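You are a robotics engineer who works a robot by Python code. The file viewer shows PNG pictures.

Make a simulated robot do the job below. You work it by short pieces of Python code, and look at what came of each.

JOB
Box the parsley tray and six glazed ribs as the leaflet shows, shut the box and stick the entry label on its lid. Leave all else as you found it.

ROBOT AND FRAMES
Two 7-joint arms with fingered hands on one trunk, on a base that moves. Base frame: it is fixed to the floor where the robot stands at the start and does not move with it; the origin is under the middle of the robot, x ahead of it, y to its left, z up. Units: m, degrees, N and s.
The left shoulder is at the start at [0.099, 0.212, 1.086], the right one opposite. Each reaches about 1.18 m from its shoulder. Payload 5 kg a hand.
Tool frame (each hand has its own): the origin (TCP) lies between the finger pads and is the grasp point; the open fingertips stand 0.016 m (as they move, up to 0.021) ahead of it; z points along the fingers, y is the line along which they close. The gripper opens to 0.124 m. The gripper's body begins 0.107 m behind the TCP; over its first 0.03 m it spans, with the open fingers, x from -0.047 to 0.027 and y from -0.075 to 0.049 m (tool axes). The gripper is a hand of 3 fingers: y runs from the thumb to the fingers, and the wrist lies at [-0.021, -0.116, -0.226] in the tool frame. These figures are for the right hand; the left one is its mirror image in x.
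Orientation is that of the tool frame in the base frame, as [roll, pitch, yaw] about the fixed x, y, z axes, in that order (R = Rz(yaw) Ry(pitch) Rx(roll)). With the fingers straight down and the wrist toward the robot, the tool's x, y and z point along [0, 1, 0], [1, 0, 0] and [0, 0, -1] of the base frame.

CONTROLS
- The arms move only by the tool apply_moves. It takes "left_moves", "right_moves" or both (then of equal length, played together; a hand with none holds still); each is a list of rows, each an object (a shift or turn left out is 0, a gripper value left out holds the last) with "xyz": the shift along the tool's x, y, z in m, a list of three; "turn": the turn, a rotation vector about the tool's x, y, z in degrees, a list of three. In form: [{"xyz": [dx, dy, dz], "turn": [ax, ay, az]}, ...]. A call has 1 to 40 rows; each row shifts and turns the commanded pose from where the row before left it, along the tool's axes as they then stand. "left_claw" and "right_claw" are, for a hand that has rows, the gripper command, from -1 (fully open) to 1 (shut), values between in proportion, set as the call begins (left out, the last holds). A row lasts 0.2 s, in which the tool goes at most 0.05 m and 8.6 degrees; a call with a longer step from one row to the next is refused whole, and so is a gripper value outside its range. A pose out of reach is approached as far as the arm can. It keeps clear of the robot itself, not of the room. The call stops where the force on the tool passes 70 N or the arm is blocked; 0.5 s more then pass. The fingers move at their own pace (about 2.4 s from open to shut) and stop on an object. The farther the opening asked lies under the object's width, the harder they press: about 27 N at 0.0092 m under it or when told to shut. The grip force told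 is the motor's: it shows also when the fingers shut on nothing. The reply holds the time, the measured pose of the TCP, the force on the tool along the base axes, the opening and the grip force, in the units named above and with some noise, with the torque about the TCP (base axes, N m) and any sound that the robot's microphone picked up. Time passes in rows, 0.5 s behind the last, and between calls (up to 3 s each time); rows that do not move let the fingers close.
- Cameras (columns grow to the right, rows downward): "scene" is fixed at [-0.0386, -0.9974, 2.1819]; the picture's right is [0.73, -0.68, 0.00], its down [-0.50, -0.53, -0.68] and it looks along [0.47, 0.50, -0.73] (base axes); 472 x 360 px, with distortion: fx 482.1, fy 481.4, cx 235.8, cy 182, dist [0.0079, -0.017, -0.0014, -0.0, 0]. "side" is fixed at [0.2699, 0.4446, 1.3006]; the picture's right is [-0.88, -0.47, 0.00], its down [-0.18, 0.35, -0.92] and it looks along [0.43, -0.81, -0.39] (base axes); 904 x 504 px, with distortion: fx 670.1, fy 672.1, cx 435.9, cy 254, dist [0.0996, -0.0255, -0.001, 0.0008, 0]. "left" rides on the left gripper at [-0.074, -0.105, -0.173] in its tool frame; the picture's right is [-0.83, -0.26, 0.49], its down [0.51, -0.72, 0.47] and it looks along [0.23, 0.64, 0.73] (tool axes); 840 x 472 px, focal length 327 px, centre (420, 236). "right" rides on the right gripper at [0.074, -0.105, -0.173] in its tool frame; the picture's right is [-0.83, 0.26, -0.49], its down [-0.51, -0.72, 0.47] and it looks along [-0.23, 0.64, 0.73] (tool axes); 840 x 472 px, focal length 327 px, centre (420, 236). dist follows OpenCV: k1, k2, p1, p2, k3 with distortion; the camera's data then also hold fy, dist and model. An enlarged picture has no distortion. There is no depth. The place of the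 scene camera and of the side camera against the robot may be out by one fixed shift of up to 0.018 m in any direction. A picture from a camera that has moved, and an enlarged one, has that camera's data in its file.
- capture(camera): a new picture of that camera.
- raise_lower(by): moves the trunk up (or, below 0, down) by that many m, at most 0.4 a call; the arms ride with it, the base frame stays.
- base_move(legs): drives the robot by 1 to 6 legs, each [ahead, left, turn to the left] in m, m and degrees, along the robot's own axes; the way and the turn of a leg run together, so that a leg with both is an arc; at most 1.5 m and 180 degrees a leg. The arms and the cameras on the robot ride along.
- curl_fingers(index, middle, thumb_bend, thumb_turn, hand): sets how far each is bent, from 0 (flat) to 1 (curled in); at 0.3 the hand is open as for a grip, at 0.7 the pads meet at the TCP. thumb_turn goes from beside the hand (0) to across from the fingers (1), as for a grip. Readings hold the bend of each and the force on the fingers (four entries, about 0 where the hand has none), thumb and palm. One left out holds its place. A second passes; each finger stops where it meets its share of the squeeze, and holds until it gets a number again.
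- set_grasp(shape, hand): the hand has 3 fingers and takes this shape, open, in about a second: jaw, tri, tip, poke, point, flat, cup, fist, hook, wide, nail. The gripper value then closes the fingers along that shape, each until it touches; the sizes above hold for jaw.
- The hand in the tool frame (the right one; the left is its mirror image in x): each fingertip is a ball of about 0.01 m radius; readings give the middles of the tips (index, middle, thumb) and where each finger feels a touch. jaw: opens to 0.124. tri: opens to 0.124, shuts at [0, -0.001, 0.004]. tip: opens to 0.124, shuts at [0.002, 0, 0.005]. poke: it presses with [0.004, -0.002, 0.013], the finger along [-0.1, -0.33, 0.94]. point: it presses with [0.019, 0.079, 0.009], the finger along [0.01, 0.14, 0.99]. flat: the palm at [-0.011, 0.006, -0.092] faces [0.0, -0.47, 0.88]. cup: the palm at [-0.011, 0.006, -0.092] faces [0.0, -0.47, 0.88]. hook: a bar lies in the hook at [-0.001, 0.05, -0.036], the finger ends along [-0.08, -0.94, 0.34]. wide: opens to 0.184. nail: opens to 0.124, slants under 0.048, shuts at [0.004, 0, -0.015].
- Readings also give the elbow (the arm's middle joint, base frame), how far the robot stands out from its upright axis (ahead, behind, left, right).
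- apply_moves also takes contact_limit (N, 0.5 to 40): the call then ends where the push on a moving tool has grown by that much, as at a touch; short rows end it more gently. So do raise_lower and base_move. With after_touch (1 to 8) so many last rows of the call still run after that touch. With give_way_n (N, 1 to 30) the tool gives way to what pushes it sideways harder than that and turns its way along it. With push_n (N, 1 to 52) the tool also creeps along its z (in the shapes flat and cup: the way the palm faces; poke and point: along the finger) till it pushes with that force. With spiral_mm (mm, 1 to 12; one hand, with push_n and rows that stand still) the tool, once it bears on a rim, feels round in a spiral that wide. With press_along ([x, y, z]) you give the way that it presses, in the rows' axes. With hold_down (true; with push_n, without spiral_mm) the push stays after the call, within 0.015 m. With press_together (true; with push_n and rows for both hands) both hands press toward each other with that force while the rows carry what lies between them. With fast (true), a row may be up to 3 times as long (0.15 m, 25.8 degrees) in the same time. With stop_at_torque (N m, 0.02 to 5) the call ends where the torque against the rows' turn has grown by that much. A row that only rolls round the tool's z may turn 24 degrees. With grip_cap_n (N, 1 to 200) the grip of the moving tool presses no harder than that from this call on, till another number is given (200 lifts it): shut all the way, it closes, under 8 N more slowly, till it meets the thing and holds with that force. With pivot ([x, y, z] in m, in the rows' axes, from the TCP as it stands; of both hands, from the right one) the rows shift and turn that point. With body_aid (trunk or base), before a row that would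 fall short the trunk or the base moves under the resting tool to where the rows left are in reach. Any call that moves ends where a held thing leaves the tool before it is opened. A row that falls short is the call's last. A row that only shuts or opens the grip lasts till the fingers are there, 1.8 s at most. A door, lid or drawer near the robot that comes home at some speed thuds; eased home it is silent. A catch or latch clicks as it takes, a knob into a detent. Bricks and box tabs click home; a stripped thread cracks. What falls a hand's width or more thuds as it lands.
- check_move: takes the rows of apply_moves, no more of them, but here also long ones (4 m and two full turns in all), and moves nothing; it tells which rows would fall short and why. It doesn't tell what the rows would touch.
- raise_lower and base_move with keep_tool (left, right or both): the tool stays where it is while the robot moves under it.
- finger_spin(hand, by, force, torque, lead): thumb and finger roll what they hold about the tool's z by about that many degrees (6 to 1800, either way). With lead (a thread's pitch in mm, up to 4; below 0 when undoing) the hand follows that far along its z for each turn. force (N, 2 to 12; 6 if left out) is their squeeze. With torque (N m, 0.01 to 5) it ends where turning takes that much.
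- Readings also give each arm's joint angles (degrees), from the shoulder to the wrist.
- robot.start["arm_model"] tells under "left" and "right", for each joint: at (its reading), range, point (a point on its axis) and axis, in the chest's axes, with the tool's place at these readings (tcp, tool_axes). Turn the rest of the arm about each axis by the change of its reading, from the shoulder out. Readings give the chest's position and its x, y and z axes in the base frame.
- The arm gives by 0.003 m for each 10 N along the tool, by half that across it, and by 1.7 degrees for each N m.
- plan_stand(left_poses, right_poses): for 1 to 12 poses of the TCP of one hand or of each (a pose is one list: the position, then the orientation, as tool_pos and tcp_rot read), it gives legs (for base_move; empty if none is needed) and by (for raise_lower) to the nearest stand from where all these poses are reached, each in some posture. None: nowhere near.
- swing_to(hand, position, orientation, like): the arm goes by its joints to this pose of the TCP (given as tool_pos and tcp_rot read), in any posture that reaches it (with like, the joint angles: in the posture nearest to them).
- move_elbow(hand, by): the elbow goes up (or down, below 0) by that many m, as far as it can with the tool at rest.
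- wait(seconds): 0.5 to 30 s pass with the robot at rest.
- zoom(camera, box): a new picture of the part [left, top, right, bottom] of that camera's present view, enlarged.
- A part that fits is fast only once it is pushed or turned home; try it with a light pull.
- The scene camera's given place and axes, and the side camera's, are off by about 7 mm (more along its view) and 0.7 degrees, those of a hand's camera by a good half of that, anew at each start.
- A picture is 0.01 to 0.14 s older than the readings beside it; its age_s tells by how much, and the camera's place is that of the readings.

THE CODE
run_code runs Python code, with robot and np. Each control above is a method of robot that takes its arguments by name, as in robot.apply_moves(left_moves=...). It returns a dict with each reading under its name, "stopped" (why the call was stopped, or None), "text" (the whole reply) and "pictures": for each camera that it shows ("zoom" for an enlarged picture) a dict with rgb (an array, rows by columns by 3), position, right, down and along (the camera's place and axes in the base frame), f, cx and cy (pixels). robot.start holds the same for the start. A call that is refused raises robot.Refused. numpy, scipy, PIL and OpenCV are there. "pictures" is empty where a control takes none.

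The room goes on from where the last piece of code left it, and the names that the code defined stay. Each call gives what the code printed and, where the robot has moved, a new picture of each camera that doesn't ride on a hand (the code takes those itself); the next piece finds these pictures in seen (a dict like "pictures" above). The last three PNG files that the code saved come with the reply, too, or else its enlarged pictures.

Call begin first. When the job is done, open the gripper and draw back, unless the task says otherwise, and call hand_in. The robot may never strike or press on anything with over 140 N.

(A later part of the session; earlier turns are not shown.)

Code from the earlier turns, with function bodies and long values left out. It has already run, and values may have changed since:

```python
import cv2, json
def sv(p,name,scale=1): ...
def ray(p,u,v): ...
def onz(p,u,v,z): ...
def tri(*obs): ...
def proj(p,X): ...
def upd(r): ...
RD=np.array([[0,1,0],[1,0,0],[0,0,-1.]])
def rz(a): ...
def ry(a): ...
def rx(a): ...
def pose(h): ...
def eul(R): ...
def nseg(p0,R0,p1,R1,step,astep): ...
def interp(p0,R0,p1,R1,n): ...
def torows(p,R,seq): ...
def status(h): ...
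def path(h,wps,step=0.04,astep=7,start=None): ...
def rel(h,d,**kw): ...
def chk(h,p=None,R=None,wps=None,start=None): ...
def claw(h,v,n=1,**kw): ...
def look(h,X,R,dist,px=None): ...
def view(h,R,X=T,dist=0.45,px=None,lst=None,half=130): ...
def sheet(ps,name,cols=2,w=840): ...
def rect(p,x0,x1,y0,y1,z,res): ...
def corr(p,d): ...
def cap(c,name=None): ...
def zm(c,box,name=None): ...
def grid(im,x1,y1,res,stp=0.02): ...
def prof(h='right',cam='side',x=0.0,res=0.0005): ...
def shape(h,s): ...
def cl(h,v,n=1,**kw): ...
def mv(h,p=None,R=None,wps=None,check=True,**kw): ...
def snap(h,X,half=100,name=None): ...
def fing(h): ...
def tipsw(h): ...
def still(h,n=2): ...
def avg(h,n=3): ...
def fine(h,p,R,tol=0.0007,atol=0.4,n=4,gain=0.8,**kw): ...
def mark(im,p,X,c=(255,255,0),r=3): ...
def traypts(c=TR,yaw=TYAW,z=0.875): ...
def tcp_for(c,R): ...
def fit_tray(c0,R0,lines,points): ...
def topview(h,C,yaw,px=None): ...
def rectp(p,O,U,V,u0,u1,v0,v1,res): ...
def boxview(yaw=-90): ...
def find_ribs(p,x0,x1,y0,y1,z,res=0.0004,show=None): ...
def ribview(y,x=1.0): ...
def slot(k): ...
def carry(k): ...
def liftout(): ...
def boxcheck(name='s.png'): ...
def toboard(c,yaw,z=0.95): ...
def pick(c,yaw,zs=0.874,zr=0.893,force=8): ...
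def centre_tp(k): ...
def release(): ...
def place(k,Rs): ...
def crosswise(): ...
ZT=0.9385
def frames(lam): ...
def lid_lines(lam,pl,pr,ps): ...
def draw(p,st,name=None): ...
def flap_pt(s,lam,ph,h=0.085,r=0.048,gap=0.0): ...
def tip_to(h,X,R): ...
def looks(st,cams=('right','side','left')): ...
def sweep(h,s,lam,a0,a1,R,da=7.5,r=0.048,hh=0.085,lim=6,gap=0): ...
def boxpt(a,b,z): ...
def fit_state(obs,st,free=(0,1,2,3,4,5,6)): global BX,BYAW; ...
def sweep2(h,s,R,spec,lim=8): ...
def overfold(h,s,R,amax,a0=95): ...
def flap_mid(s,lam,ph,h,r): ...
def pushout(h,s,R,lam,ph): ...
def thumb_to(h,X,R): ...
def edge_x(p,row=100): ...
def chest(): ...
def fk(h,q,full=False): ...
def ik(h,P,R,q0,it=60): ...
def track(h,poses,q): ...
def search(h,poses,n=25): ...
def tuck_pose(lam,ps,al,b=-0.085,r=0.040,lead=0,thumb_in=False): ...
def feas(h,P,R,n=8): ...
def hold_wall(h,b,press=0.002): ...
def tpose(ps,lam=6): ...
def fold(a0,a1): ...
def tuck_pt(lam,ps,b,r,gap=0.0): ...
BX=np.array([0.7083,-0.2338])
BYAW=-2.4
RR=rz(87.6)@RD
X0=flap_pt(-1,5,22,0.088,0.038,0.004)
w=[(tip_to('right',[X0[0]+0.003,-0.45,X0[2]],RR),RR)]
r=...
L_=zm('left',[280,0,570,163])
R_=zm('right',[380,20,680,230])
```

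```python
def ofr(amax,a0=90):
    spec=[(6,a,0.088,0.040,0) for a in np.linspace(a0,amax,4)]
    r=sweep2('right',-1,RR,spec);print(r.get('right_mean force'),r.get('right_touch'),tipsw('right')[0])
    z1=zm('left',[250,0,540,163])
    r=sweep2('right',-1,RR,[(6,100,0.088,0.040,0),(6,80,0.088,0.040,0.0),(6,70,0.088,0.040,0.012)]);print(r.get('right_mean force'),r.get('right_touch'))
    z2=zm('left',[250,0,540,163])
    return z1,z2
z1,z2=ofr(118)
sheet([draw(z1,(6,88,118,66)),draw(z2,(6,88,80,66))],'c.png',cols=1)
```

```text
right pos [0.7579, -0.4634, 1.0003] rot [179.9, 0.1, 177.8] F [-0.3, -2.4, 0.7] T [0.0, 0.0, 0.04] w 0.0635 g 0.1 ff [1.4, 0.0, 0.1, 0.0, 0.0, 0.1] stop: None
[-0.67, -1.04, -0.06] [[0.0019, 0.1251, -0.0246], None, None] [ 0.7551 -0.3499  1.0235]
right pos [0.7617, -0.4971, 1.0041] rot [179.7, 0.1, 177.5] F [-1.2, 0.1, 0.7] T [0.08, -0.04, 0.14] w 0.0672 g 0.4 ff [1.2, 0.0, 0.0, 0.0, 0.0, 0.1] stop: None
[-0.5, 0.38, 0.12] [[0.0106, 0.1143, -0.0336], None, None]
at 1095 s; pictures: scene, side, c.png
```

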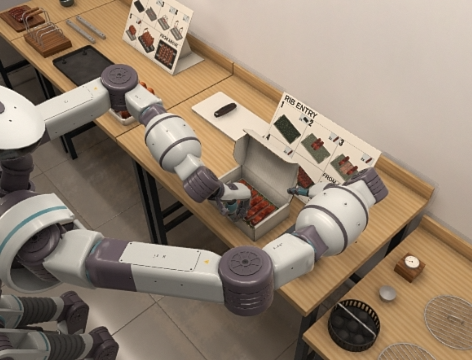

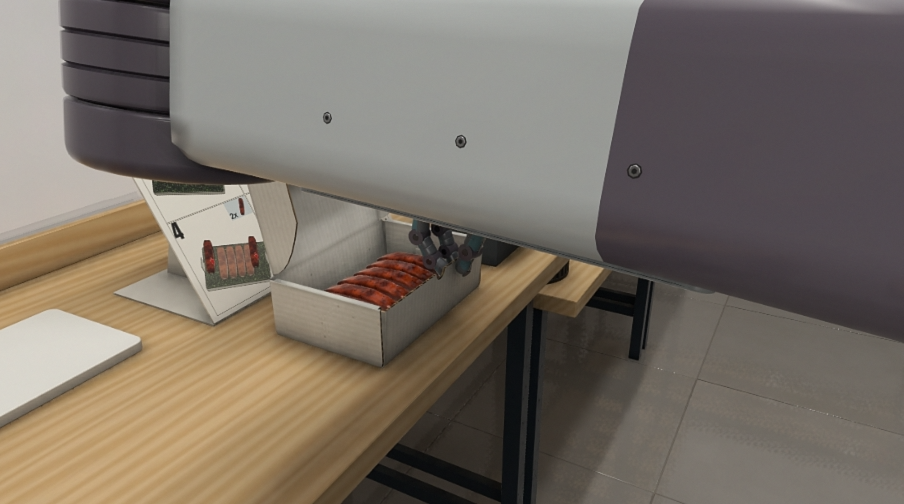

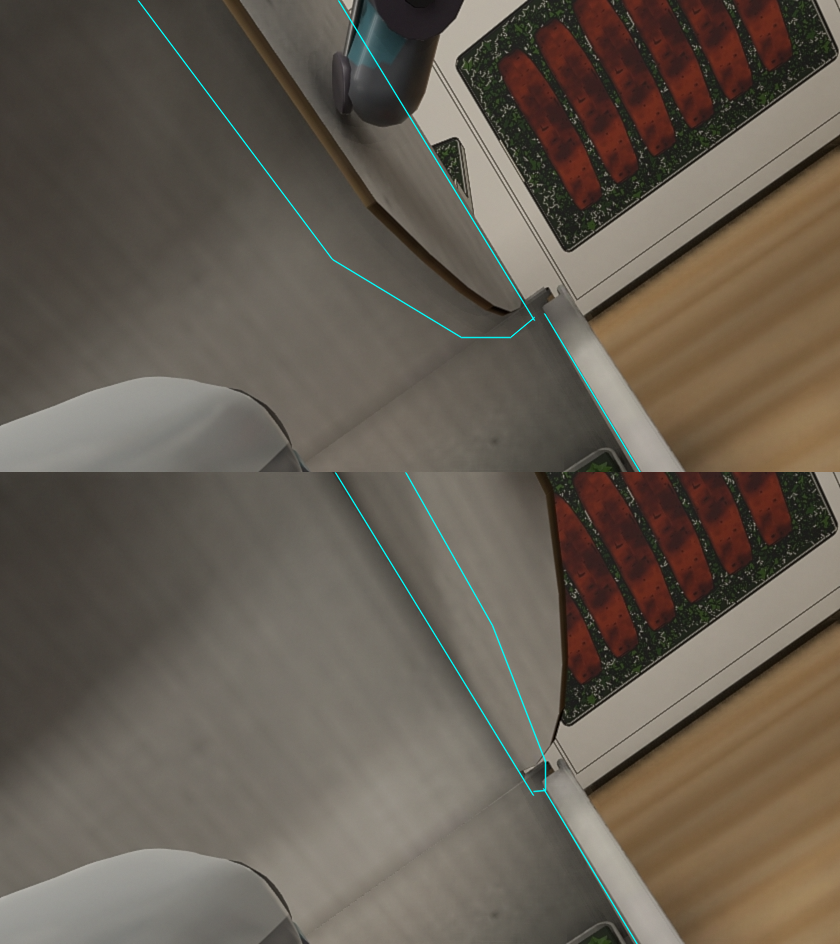

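```python
print(tipsw('right')[0]);fing('right')
R_=zm('right',[380,20,680,230],'a.png');L_=cap('left');S_=zm('scene',[220,120,340,250],'b.png')
sheet([draw(L_,(14,88,55,66)),draw(R_,(14,88,55,66))],'c.png',cols=1)
```

```text
[ 0.7488 -0.3777  1.0357]
fingers 0.0672 [[0.018, 0.1189, -0.031], [-0.0142, -0.0083, -0.0704], [0.0232, 0.0365, -0.0297]] [0.0, 1.0, 1.0, 0.87] [1.2, 0.0, 0.0, 0.0, 0.0, 0.1]
at 1096 s; pictures: a.png, b.png, c.png
```

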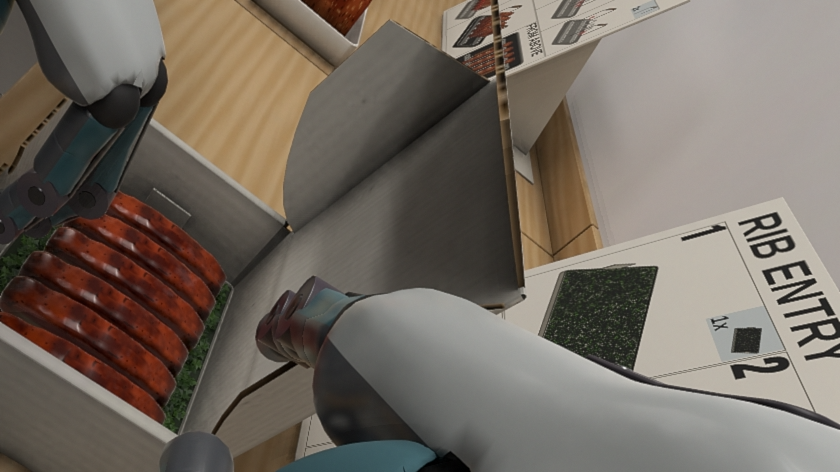

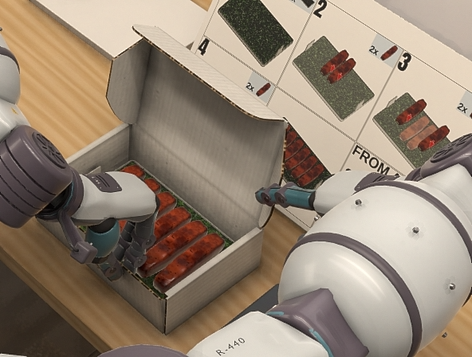

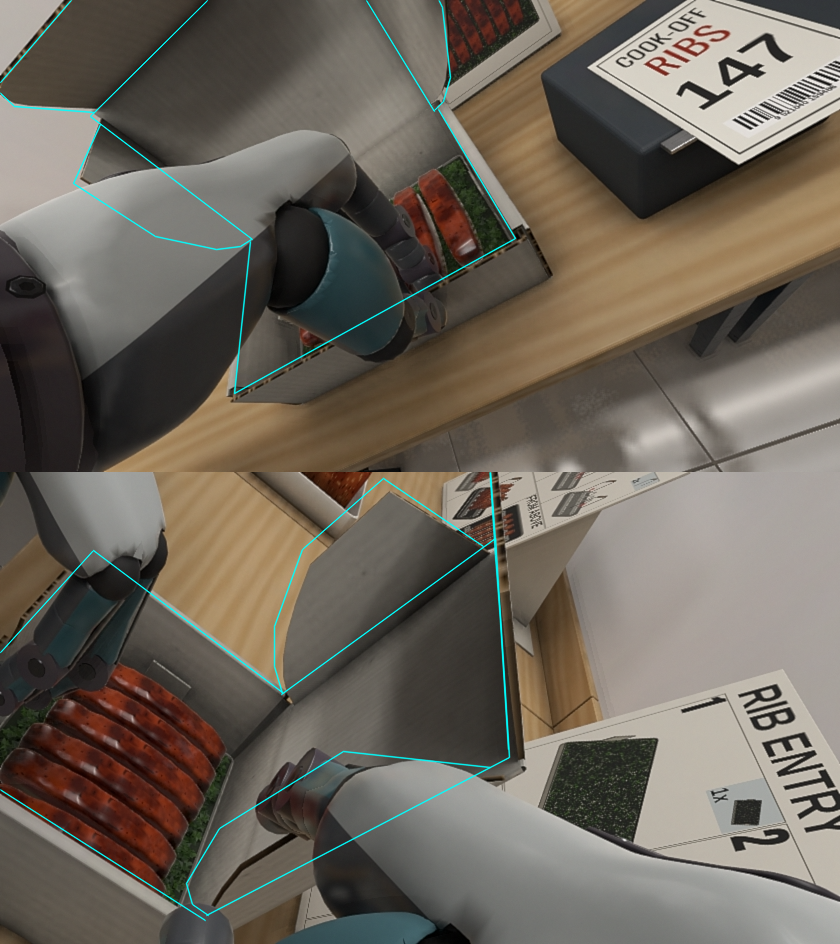

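```python
r=rel('right',[-0.025,0,0],step=0.006,contact_limit=3,quiet=True)
r=rel('right',[0,-0.09,0.0],step=0.012,contact_limit=3,hold=2)
print(tipsw('right'))
L_=zm('left',[300,0,540,135],'a.png');R_=zm('right',[400,20,640,180],'b.png');S_=zm('side',[240,160,400,300],'c.png')
```

```text
right pos [0.7366, -0.5856, 1.0061] rot [179.9, -0.1, 177.3] F [-0.2, 0.3, 0.1] T [0.02, 0.01, 0.0] w 0.0661 g 0.0 ff [0.0, 0.0, 0.0, 0.0, 0.0, 0.0] stop: None
[[ 0.7263 -0.4672  1.0369]
 [ 0.7505 -0.5947  1.0765]
 [ 0.7152 -0.5481  1.0359]]
at 1102 s; pictures: scene, side, a.png, b.png, c.png
```

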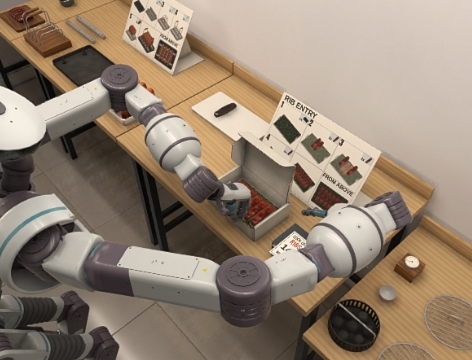

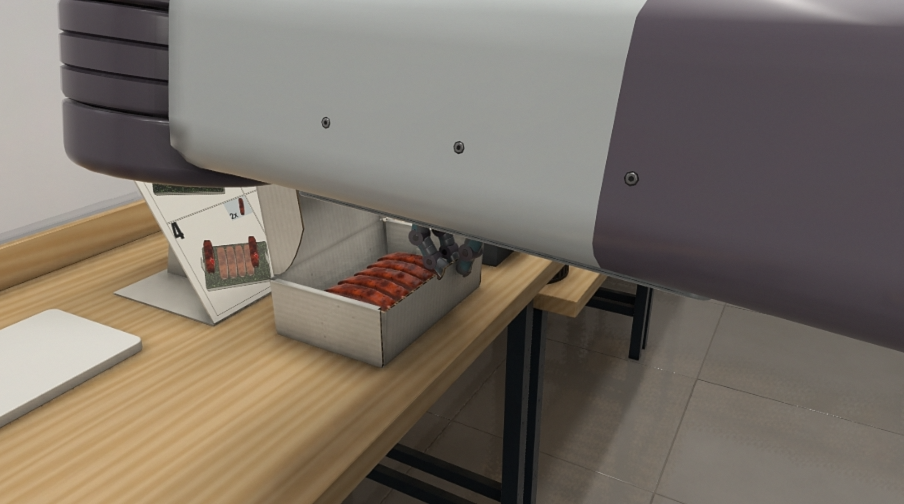

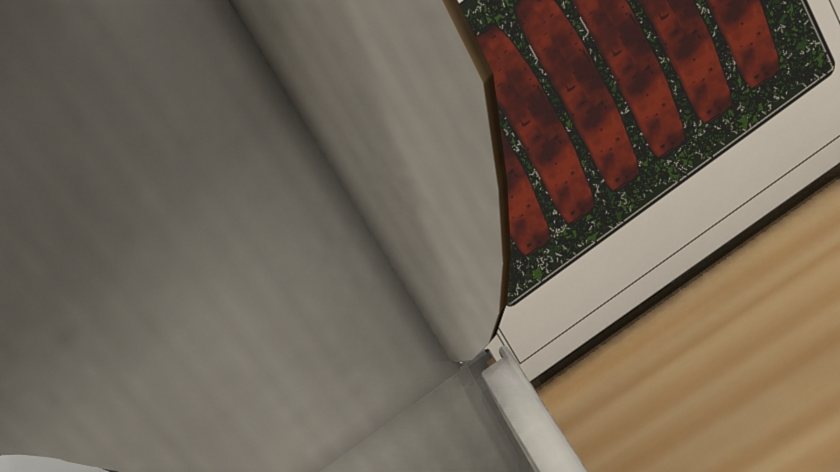

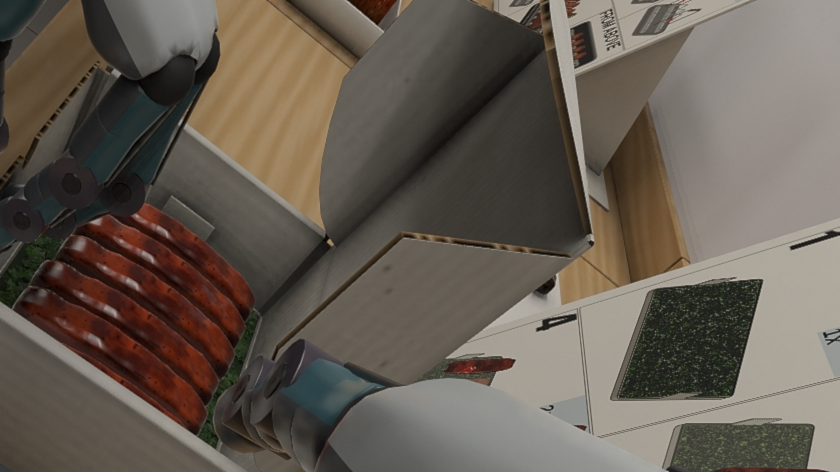

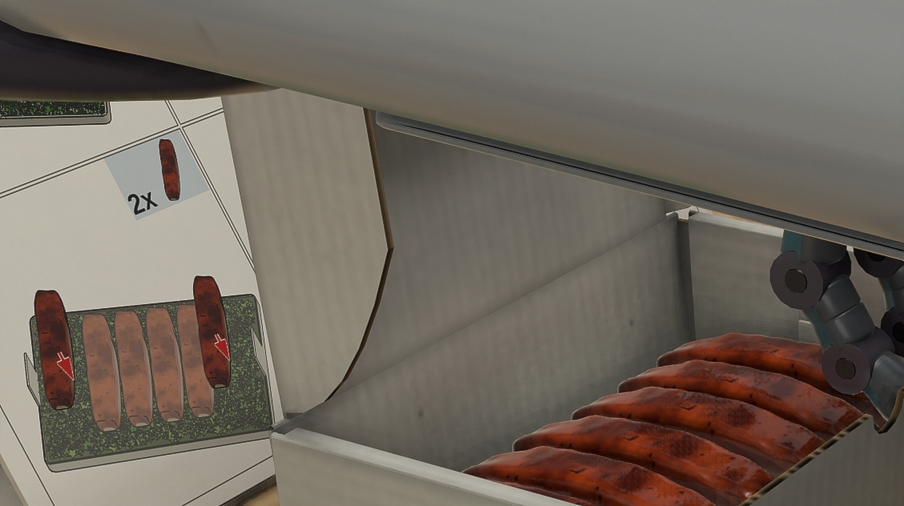

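```python
def loc(X):return rz(BYAW).T@(X-np.array([*BX,ZT]))
for n,o in dict(R3=((L_,490,78),(R_,274,349)),L3=((S_,390,249),(R_,352,68)),hl=((S_,278,420),(R_,331,244)),hr=((L_,464,361),(S_,668,213))).items():
    X,e=tri(*o);print(n,X,e,'loc',loc(X))
print('wall back ends',[loc(onz(p,u,v,ZT)) for p,u,v in[(L_,483,372),(L_,505,357),(R_,326,238),(S_,272,431),(S_,296,429),(S_,690,213)]])
sheet([draw(L_,(7,88,62,66)),draw(R_,(7,88,62,66))],'c.png',cols=1)
```

```text
R3 [ 0.741  -0.3794  1.01  ] [0.001 0.001] loc [ 0.0388 -0.1441  0.0715]
L3 [ 0.7447 -0.1163  1.0136] [0.002 0.002] loc [0.0314 0.1189 0.0751]
hl [ 0.799  -0.1196  0.9375] [0.0022 0.0022] loc [ 0.0858  0.1179 -0.001 ]
hr [ 0.7921 -0.3521  0.9384] [0.0001 0.0001] loc [ 0.0887 -0.1147 -0.0001]
wall back ends [array([ 0.079 , -0.1173,  0.    ]), array([ 0.0788, -0.1237,  0.    ]), array([0.079 , 0.1138, 0.    ]), array([ 0.0838,  0.1249, -0.    ]), array([0.0779, 0.1197, 0.    ]), array([ 0.0808, -0.1192,  0.    ])]
at 1102 s; pictures: c.png
```

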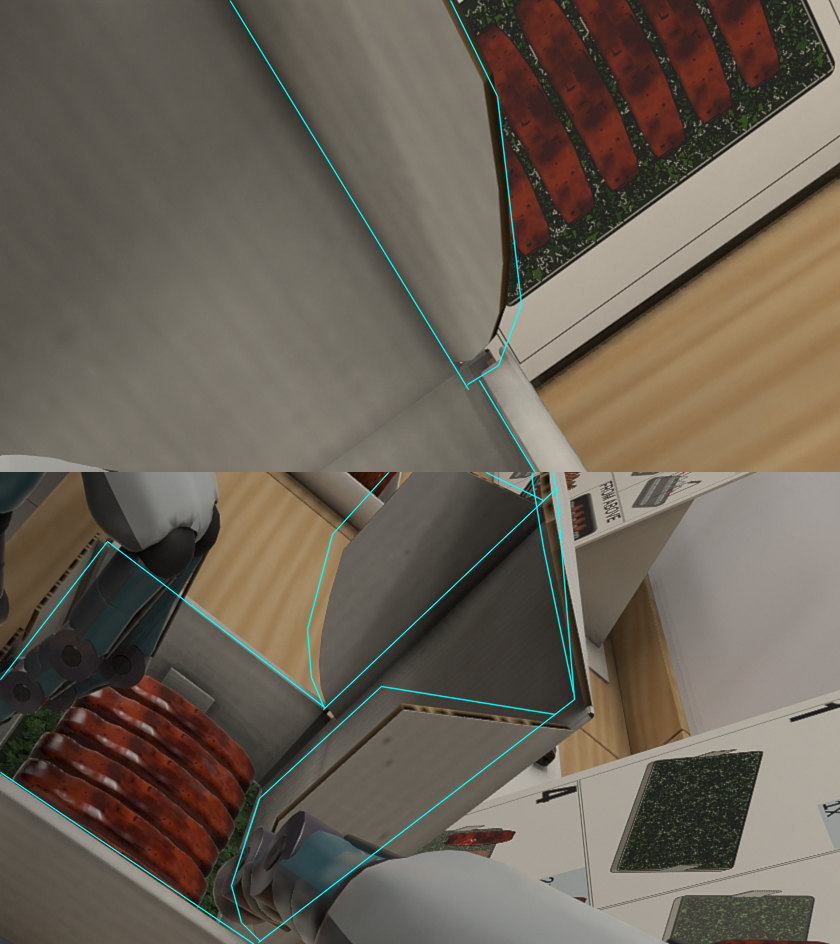

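```python
AH=0.082;ZH=0.002
def frames(lam):
    bx,by=rz(BYAW)[:,0],rz(BYAW)[:,1];ez=np.array([0,0,1.]);l=np.radians(lam)
    H=np.array([*BX,ZT+ZH])+bx*AH
    return H,np.sin(l)*bx+np.cos(l)*ez,-np.cos(l)*bx+np.sin(l)*ez,by
X0=flap_pt(-1,7,50,0.08,0.036,0.004);print(X0)
r=mv('right',tip_to('right',[X0[0],-0.45,X0[2]],RR),RR,step=0.02,hold=1,quiet=True)
r=mv('right',tip_to('right',X0,RR),RR,step=0.01,contact_limit=3,hold=1);print(tipsw('right')[0],r.get('right_touch'))
r=sweep2('right',-1,RR,[(6,62,0.08,0.036,0),(6,76,0.08,0.036,0),(7,90,0.08,0.036,0),(9,103,0.08,0.036,0),(11,115,0.08,0.036,0)],lim=8)
print(r.get('right_mean force'),r.get('right_touch'),tipsw('right')[0]);fing('right');status('left')
L_=zm('left',[250,0,540,163]);R_=zm('right',[380,20,680,230])
sheet([draw(L_,(11,88,115,66)),draw(R_,(11,88,115,66))],'c.png',cols=1)
```

```text
[ 0.7772 -0.3855  1.0219]
right pos [0.7857, -0.5044, 0.9905] rot [-179.7, 0.3, 177.7] F [-1.0, -0.9, -0.1] T [0.0, 0.03, 0.01] w 0.0661 g 0.2 ff [0.0, 0.0, 0.0, 0.0, 0.0, 0.0] stop: None
[ 0.7744 -0.3859  1.0204] None
right pos [0.7746, -0.4634, 0.9944] rot [179.8, -0.3, 177.8] F [-0.3, -2.0, -0.3] T [0.1, -0.04, 0.12] w 0.0618 g 0.7 ff [1.7, 0.0, 0.0, 0.1, 0.1, 0.0] stop: None
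[-0.51, -1.92, 0.15] [[0.0125, 0.1252, -0.0218], None, None] [ 0.7609 -0.3483  1.0184]
fingers 0.0618 [[0.0182, 0.1146, -0.0235], [-0.0142, -0.0083, -0.0704], [0.0232, 0.0365, -0.0297]] [0.04, 1.0, 1.0, 0.87] [1.7, 0.0, 0.0, 0.1, 0.1, 0.0]
left pos [0.6282, -0.2742, 0.9277] rot [179.8, 0.0, 88.2] F [1.5, 0.9, -0.5] T [0.03, -0.06, 0.09] w 0.0 g 27.0 ff [20.9, 4.4, 0.0, 0.0, 23.5, 0.1] stop: None
at 1110 s; pictures: scene, side, c.png
```

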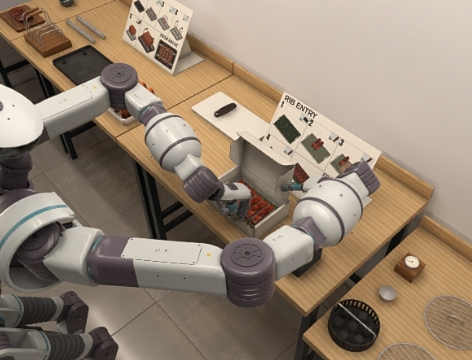

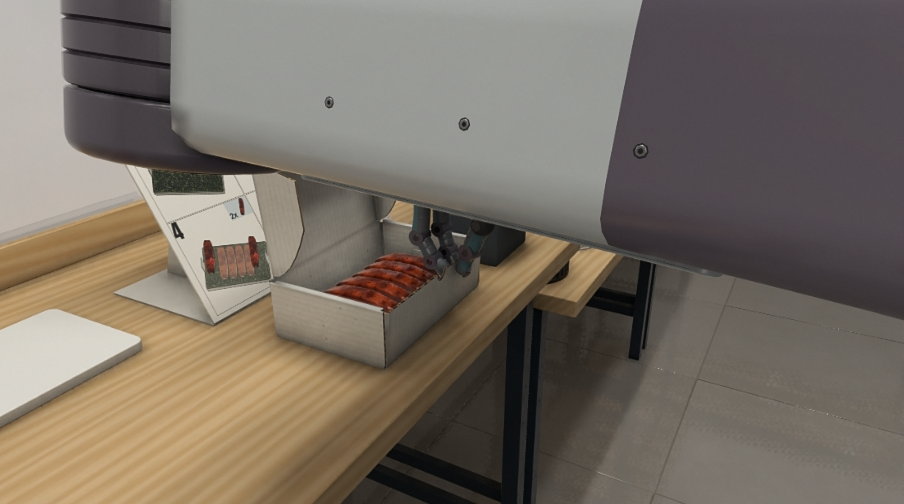

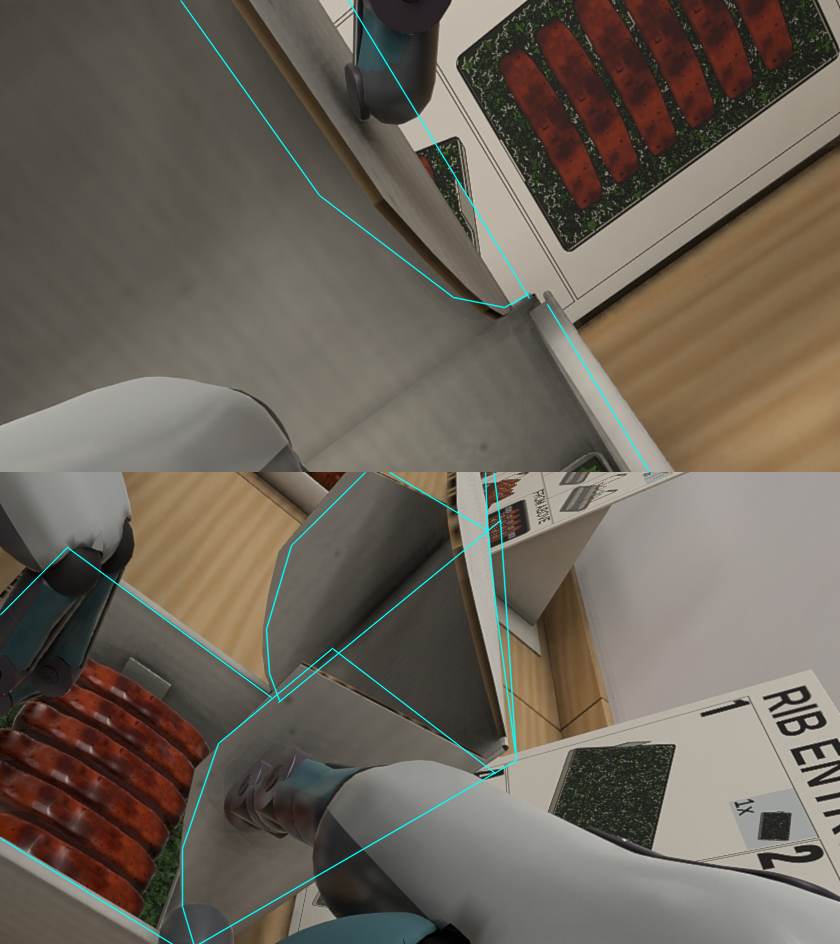

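```python
HP=boxpt(-0.0783,-0.045,0)[:2].copy()
def setyaw(y):
    global BX,BYAW
    BYAW=y;BX=HP-rz(y)[:2,:2]@[-0.0783,-0.045]
setyaw(-0.6)
rel('left',[0,0,-0.002],step=0.001,hold=2)
r=sweep2('right',-1,RR,[(10,120,0.08,0.036,0),(11,130,0.08,0.036,0)],lim=8)
print(r.get('right_mean force'),r.get('right_touch'),tipsw('right')[0]);fing('right');status('left')
L_=zm('left',[250,0,540,163]);R_=zm('right',[380,20,680,230])
sheet([draw(L_,(11,88,122,66)),draw(R_,(11,88,122,66))],'c.png',cols=1)
```

```text
left pos [0.6287, -0.2743, 0.9271] rot [179.8, 0.1, 88.2] F [0.1, 0.3, 0.2] T [0.01, -0.08, 0.1] w 0.0 g 27.0 ff [20.6, 4.1, 0.0, 0.0, 24.4, 0.0] stop: None
right pos [0.7813, -0.4554, 0.9883] rot [179.9, -0.1, 177.7] F [-0.3, -1.4, -0.1] T [0.07, 0.0, 0.12] w 0.064 g 0.7 ff [1.1, 0.0, 0.0, 0.0, 0.1, 0.0] stop: None
[-0.77, -1.6, -0.14] [[0.0219, 0.1287, -0.0271], None, None] [ 0.7598 -0.3386  1.016 ]
fingers 0.064 [[0.0262, 0.1159, -0.0275], [-0.0142, -0.0083, -0.0704], [0.0232, 0.0365, -0.0297]] [0.01, 1.0, 1.0, 0.87] [1.1, 0.0, 0.0, 0.0, 0.1, 0.0]
left pos [0.6292, -0.2742, 0.927] rot [179.8, 0.1, 88.2] F [1.4, 1.0, 0.3] T [-0.03, -0.07, 0.09] w 0.0 g 27.2 ff [21.5, 4.1, 0.1, 0.1, 23.9, 0.0] stop: None
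at 1113 s; pictures: scene, side, c.png
```

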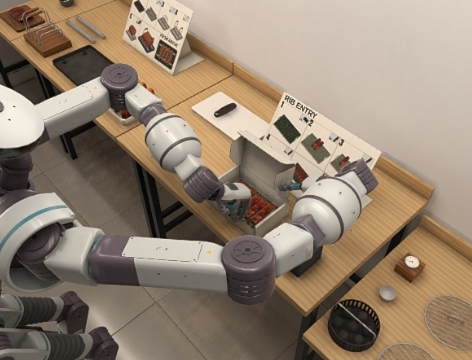

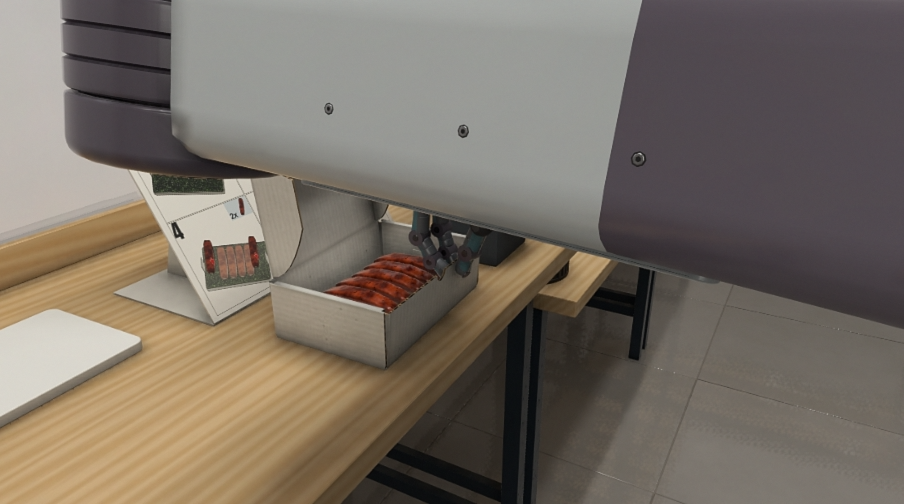

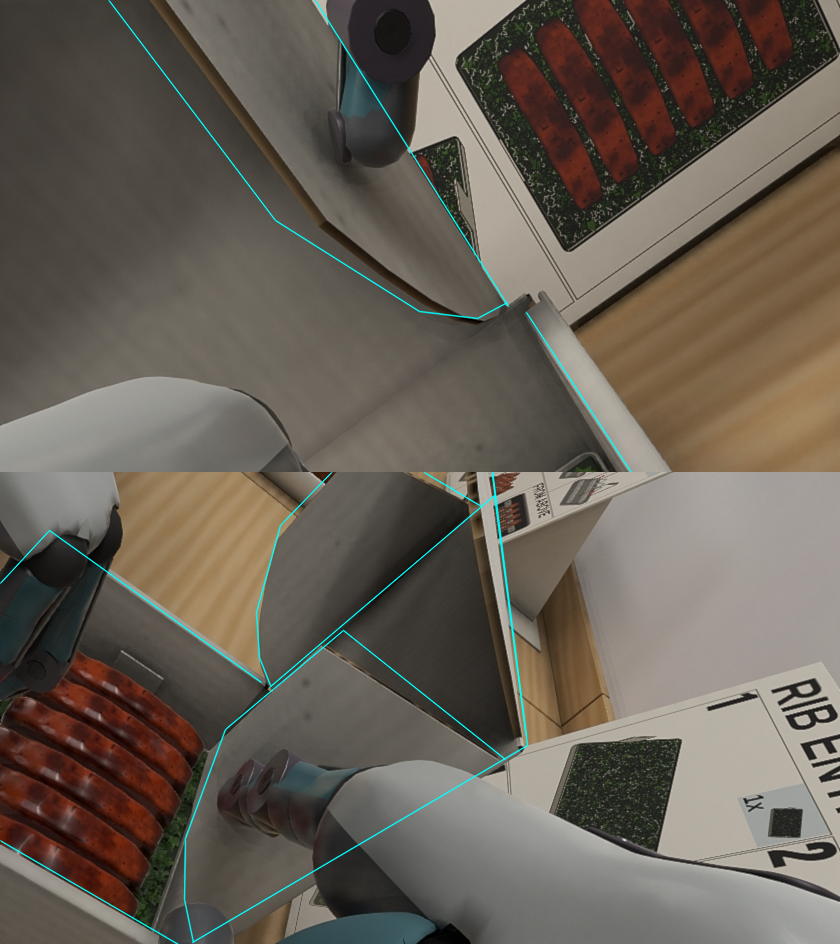

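```python
r=rel('right',[0.008,0.0115,0],step=0.003,contact_limit=6,hold=3)
print(r.get('right_mean force'),r.get('right_touch'),tipsw('right')[0]);fing('right');status('left')
L_=zm('left',[250,0,540,163]);R_=zm('right',[380,20,680,230])
sheet([draw(L_,(11,88,128,66)),draw(R_,(11,88,128,66))],'c.png',cols=1)
PMAX=pose('right')[0]
```

```text
right pos [0.7891, -0.445, 0.9897] rot [180.0, -0.1, 177.8] F [-0.8, -1.3, 0.3] T [0.07, -0.03, 0.16] w 0.0745 g 0.7 ff [1.6, 0.0, 0.0, 0.0, 0.0, 0.0] stop: None
[-1.64, -1.93, -0.58] [[0.0214, 0.1376, -0.0422], None, None] [ 0.7681 -0.3178  1.0311]
fingers 0.0745 [[0.0259, 0.1263, -0.0414], [-0.0142, -0.0083, -0.0704], [0.0232, 0.0365, -0.0297]] [0.0, 1.0, 1.0, 0.87] [1.6, 0.0, 0.0, 0.0, 0.0, 0.0]
left pos [0.629, -0.2742, 0.927] rot [179.8, 0.1, 88.2] F [0.7, 0.9, -0.2] T [-0.02, -0.12, 0.08] w 0.0 g 26.9 ff [22.6, 4.3, 0.0, 0.0, 25.8, 0.1] stop: None
at 1116 s; pictures: scene, side, c.png
```

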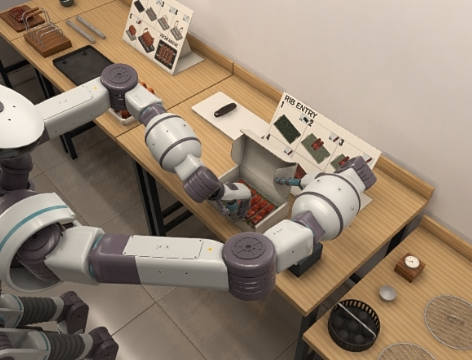

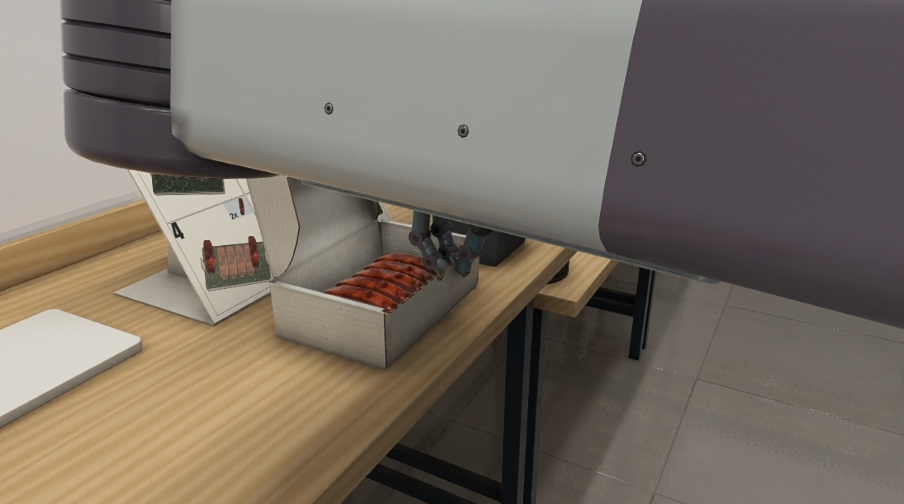

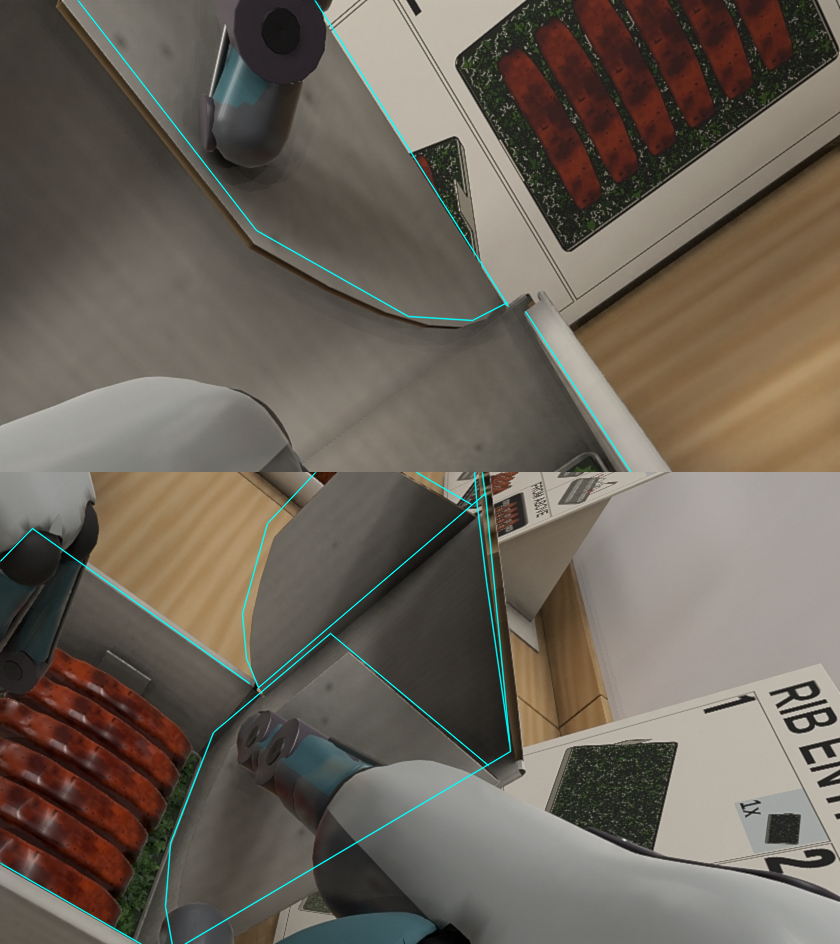

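```python
r=rel('right',[-0.004,-0.085,0],step=0.006,hold=3)
print(r.get('right_touch'),tipsw('right')[0]);fing('right');status('left')
L_=zm('left',[300,0,540,135]);R_=zm('right',[380,20,680,230])
sheet([draw(L_,(8,88,86,66)),draw(R_,(8,88,86,66))],'c.png',cols=1)
sv(L_,'a.png')
```

```text
right pos [0.7848, -0.5281, 0.9903] rot [180.0, -0.1, 177.5] F [0.1, 0.6, -0.3] T [0.01, 0.0, 0.02] w 0.0661 g 0.0 ff [0.0, 0.0, 0.0, 0.0, 0.0, 0.0] stop: None
None [ 0.7738 -0.4099  1.0203]
fingers 0.0661 [[0.0162, 0.1176, -0.03], [-0.0142, -0.0083, -0.0704], [0.0232, 0.0365, -0.0297]] [0.0, 1.0, 1.0, 0.87] [0.0, 0.0, 0.0, 0.0, 0.0, 0.0]
left pos [0.6284, -0.2742, 0.9266] rot [179.8, 0.1, 87.9] F [0.2, -0.5, -0.9] T [-0.03, -0.05, -0.04] w 0.0 g 26.4 ff [17.2, 7.0, 0.1, 0.0, 24.2, 0.0] stop: None
at 1119 s; pictures: scene, side, c.png, a.png
```

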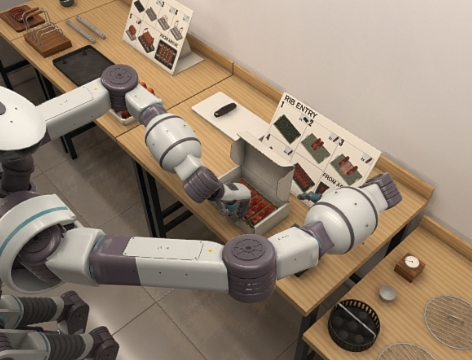

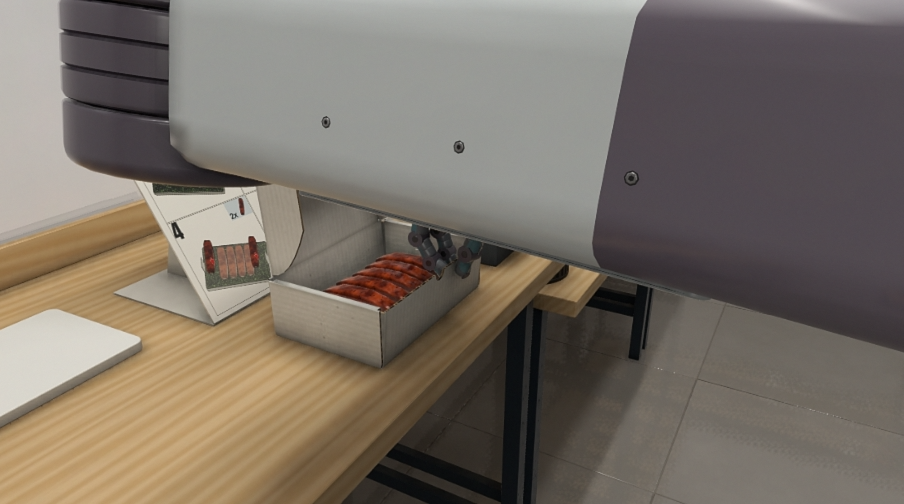

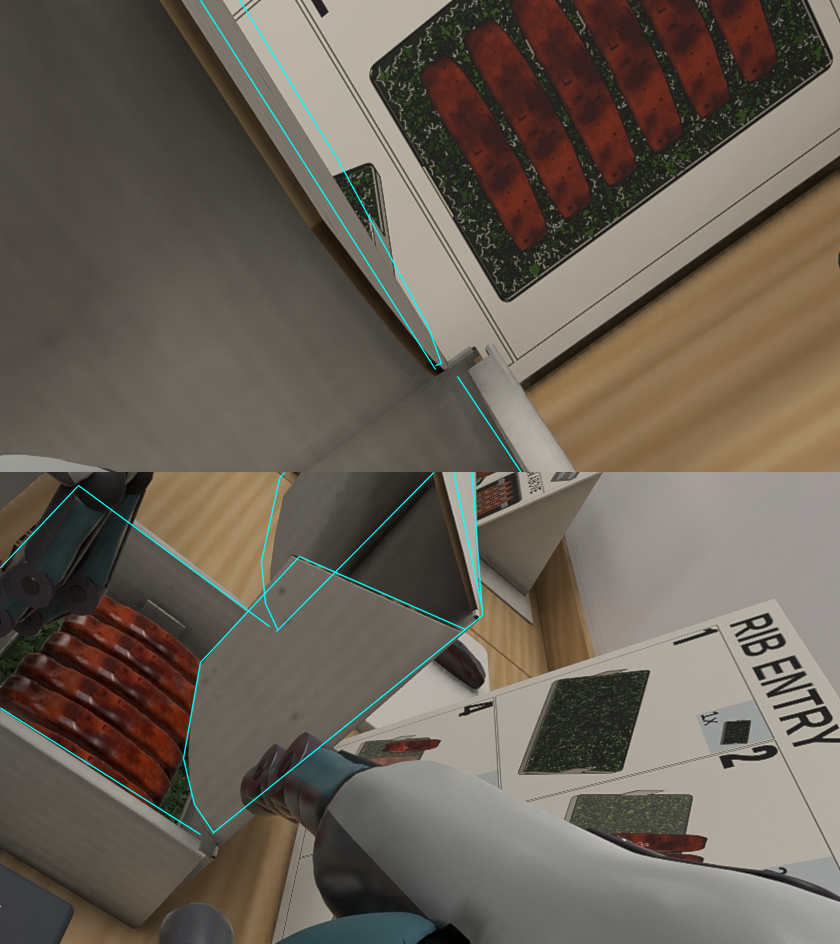

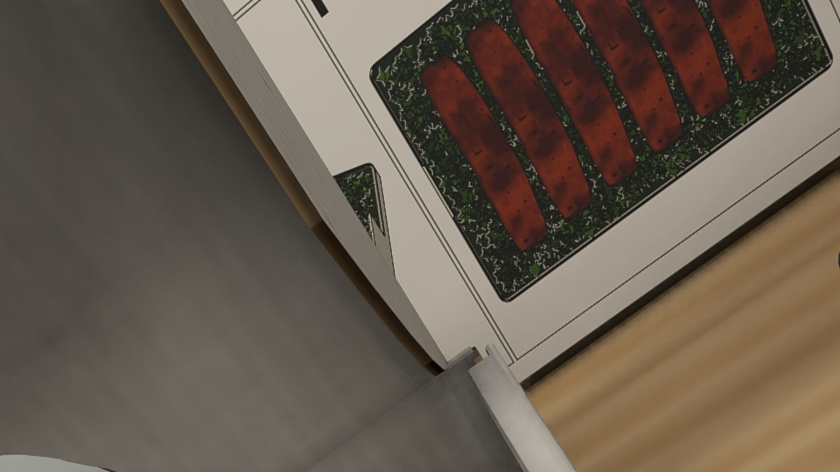

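```python
setyaw(-2.2)
print('wall inner',[loc(onz(L_,u,v,ZT)) for u,v in[(470,369),(528,470)]],'outer',[loc(onz(L_,u,v,ZT)) for u,v in[(497,355),(574,470)]])
def onflap(p,u,v,lam,r=0.0628):
    H,uu,n,by=frames(lam);o,d=ray(p,u,v);t=(r-(o-H)@n)/(d@n);X=o+d*t
    return np.array([(X-H)@by,(X-H)@uu])
print('R3',onflap(L_,311,232,8),onflap(L_,321,225,8))
print('crease outer',onflap(L_,335,177,8,0.0),onflap(L_,440,360,8,0.0),'cam',loc(L_['position']))
```

```text
wall inner [array([ 0.0781, -0.1148,  0.    ]), array([ 0.0312, -0.1141,  0.    ])] outer [array([ 0.0761, -0.122 ,  0.    ]), array([ 0.0222, -0.1223,  0.    ])]
R3 [-0.1035  0.0615] [-0.1056  0.0614]
crease outer [-0.1114  0.0505] [-0.1097  0.0023] cam [-0.1822 -0.1142  0.1619]
at 1119 s; pictures: none, as the robot has not moved
```

```python
r=cl('left',0.55,3)
r=rel('left',[0,0,0.075],step=0.012,hold=1,quiet=True)
r=rel('left',[-0.05,0,0.0],step=0.02,hold=1,quiet=True)
shape('left','point');upd(robot.curl_fingers(hand='left',index=0));upd(robot.curl_fingers(hand='left',index=0));fing('left')
RN=rz(-12)@RD
def lidpt(lam,b,h,r):
    H,u,n,by=frames(lam);return H+by*b+u*h+n*r
X=lidpt(8,-0.082,0.085,0.048);print(X)
r=mv('left',tip_to('left',X+[-0.04,0.005,0],RN),RN,step=0.015,hold=1,quiet=True)
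r=mv('left',tip_to('left',X,RN),RN,step=0.008,contact_limit=3,hold=2);print(tipsw('left')[0],r.get('left_touch'))
L_=cap('left');sv(draw(L_,(8,88,95,66)),'b.png')
Z_=snap('left',lidpt(8,-0.11,0.04,0.04),80,'c.png');print('cam',loc(Z_['position']))
```

```text
fingers 0.0675 [[-0.0164, 0.1183, -0.0305], [0.0135, -0.0088, -0.0695], [-0.0234, 0.0371, -0.0313]] [0.0, 1.0, 1.0, 0.86] [0.0, 0.0, 0.0, 0.0, 0.0, 0.0]
[ 0.7513 -0.3172  1.0314]
left pos [0.6383, -0.2744, 0.9995] rot [180.0, 0.2, 78.3] F [0.4, -0.2, -0.5] T [0.01, 0.01, 0.01] w 0.0671 g 0.0 ff [0.1, 0.1, 0.0, 0.1, 0.1, 0.0] stop: None
[ 0.7518 -0.3151  1.0296] None
cam [-0.1811 -0.0946  0.2346]
at 1131 s; pictures: scene, side, b.png, c.png
```

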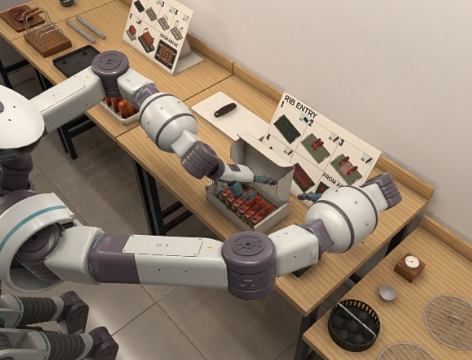

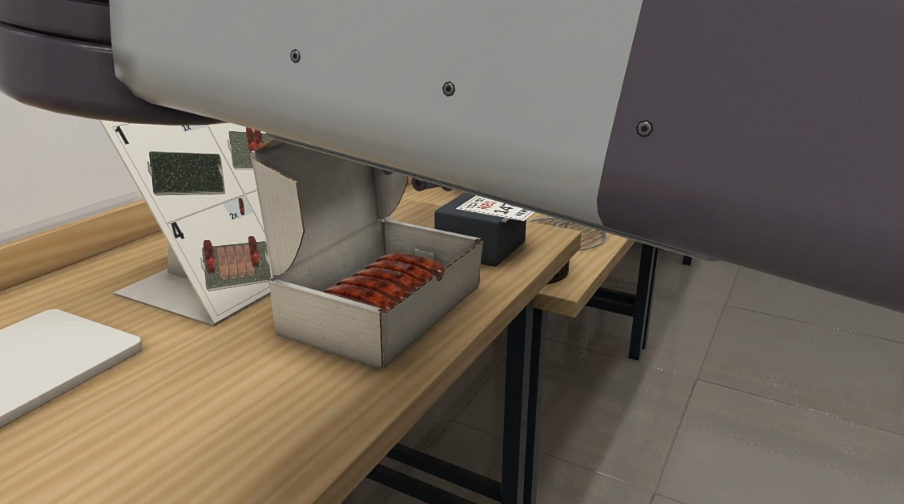

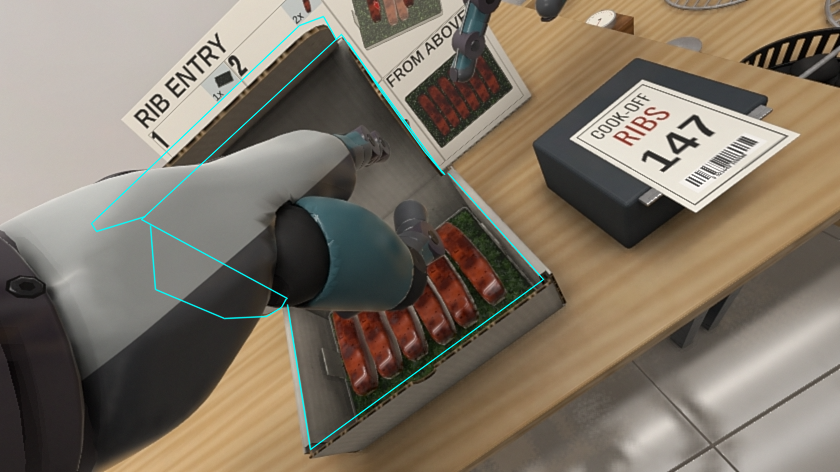

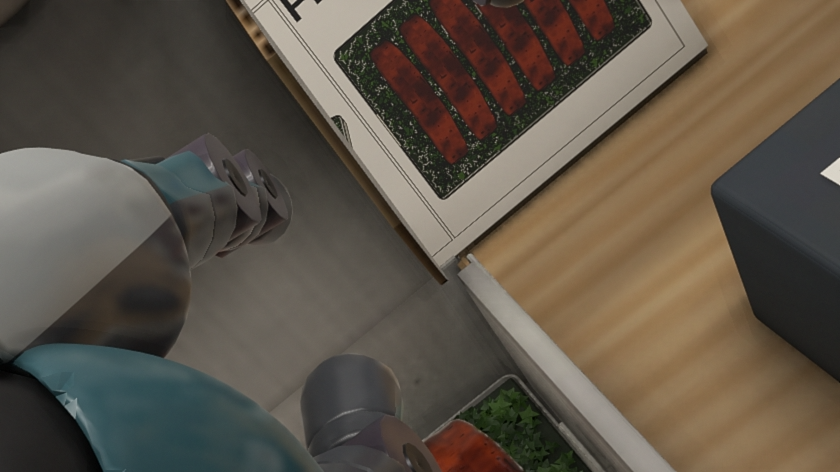

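```python
def strip(p,O,e1,e2,r1,r2,s=12000,s2=4000):
    # rectified picture of a plane; columns e1 (r1), rows e2 (r2)
    a=np.linspace(r1[0],r1[1],int(abs(r1[1]-r1[0])*s));b=np.linspace(r2[0],r2[1],int(abs(r2[1]-r2[0])*s2))
    A,B=np.meshgrid(a,b);X=O+A.reshape(-1,1)*e1+B.reshape(-1,1)*e2
    uv=proj(p,X).reshape(*A.shape,2).astype(np.float32)
    im=cv2.remap(p['rgb'],uv[...,0],uv[...,1],cv2.INTER_CUBIC)
    im=np.clip(im.astype(float)*1.5,0,255).astype(np.uint8)
    for v in np.arange(np.ceil(min(r1)*1000),max(r1)*1000):
        x=int(round((v/1000-r1[0])/(r1[1]-r1[0])*(len(a)-1)));L=14 if v%5==0 else 6
        cv2.line(im,(x,0),(x,L),(255,255,0),1);cv2.line(im,(x,len(b)-L),(x,len(b)),(255,255,0),1)
        if v%5==0:cv2.putText(im,'%d'%v,(x-16,28),cv2.FONT_HERSHEY_SIMPLEX,0.4,(255,255,0),1)
    return im
def gauge(p,s,lam):
    H,u,n,by=frames(lam);bx=rz(BYAW)[:,0];r1=(-0.095,-0.13) if s<0 else (0.13,0.095)
    return np.vstack([strip(p,H+n*0.0628,by,u,r1,(0.118,0.068)),strip(p,np.array([*BX,ZT]),by,bx,r1,(0.075,0.02))])
g0=gauge(Z_,-1,8)
by=rz(BYAW)[:,1]
r=mv('left',tip_to('left',lidpt(8,-0.0995,0.085,0.048),RN),RN,step=0.003,hold=3);print(loc(tipsw('left')[0]),r.get('left_touch'))
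Z1=snap('left',lidpt(8,-0.11,0.04,0.05),65);g1=gauge(Z1,-1,8)
r=rel('left',by*0.010,step=0.004,hold=3,quiet=True)
Z2=snap('left',lidpt(8,-0.11,0.04,0.05),65,'b.png');g2=gauge(Z2,-1,8)
sv(np.hstack([g0,g1,g2]),'c.png')
```

```text
left pos [0.6358, -0.2947, 1.0014] rot [180.0, 0.2, 77.9] F [-0.5, -0.7, -0.5] T [0.0, -0.03, 0.02] w 0.0671 g 0.0 ff [0.1, 0.0, 0.0, 0.1, 0.0, 0.0] stop: None
[ 0.0448 -0.101   0.093 ] None
at 1135 s; pictures: scene, side, b.png, c.png
```

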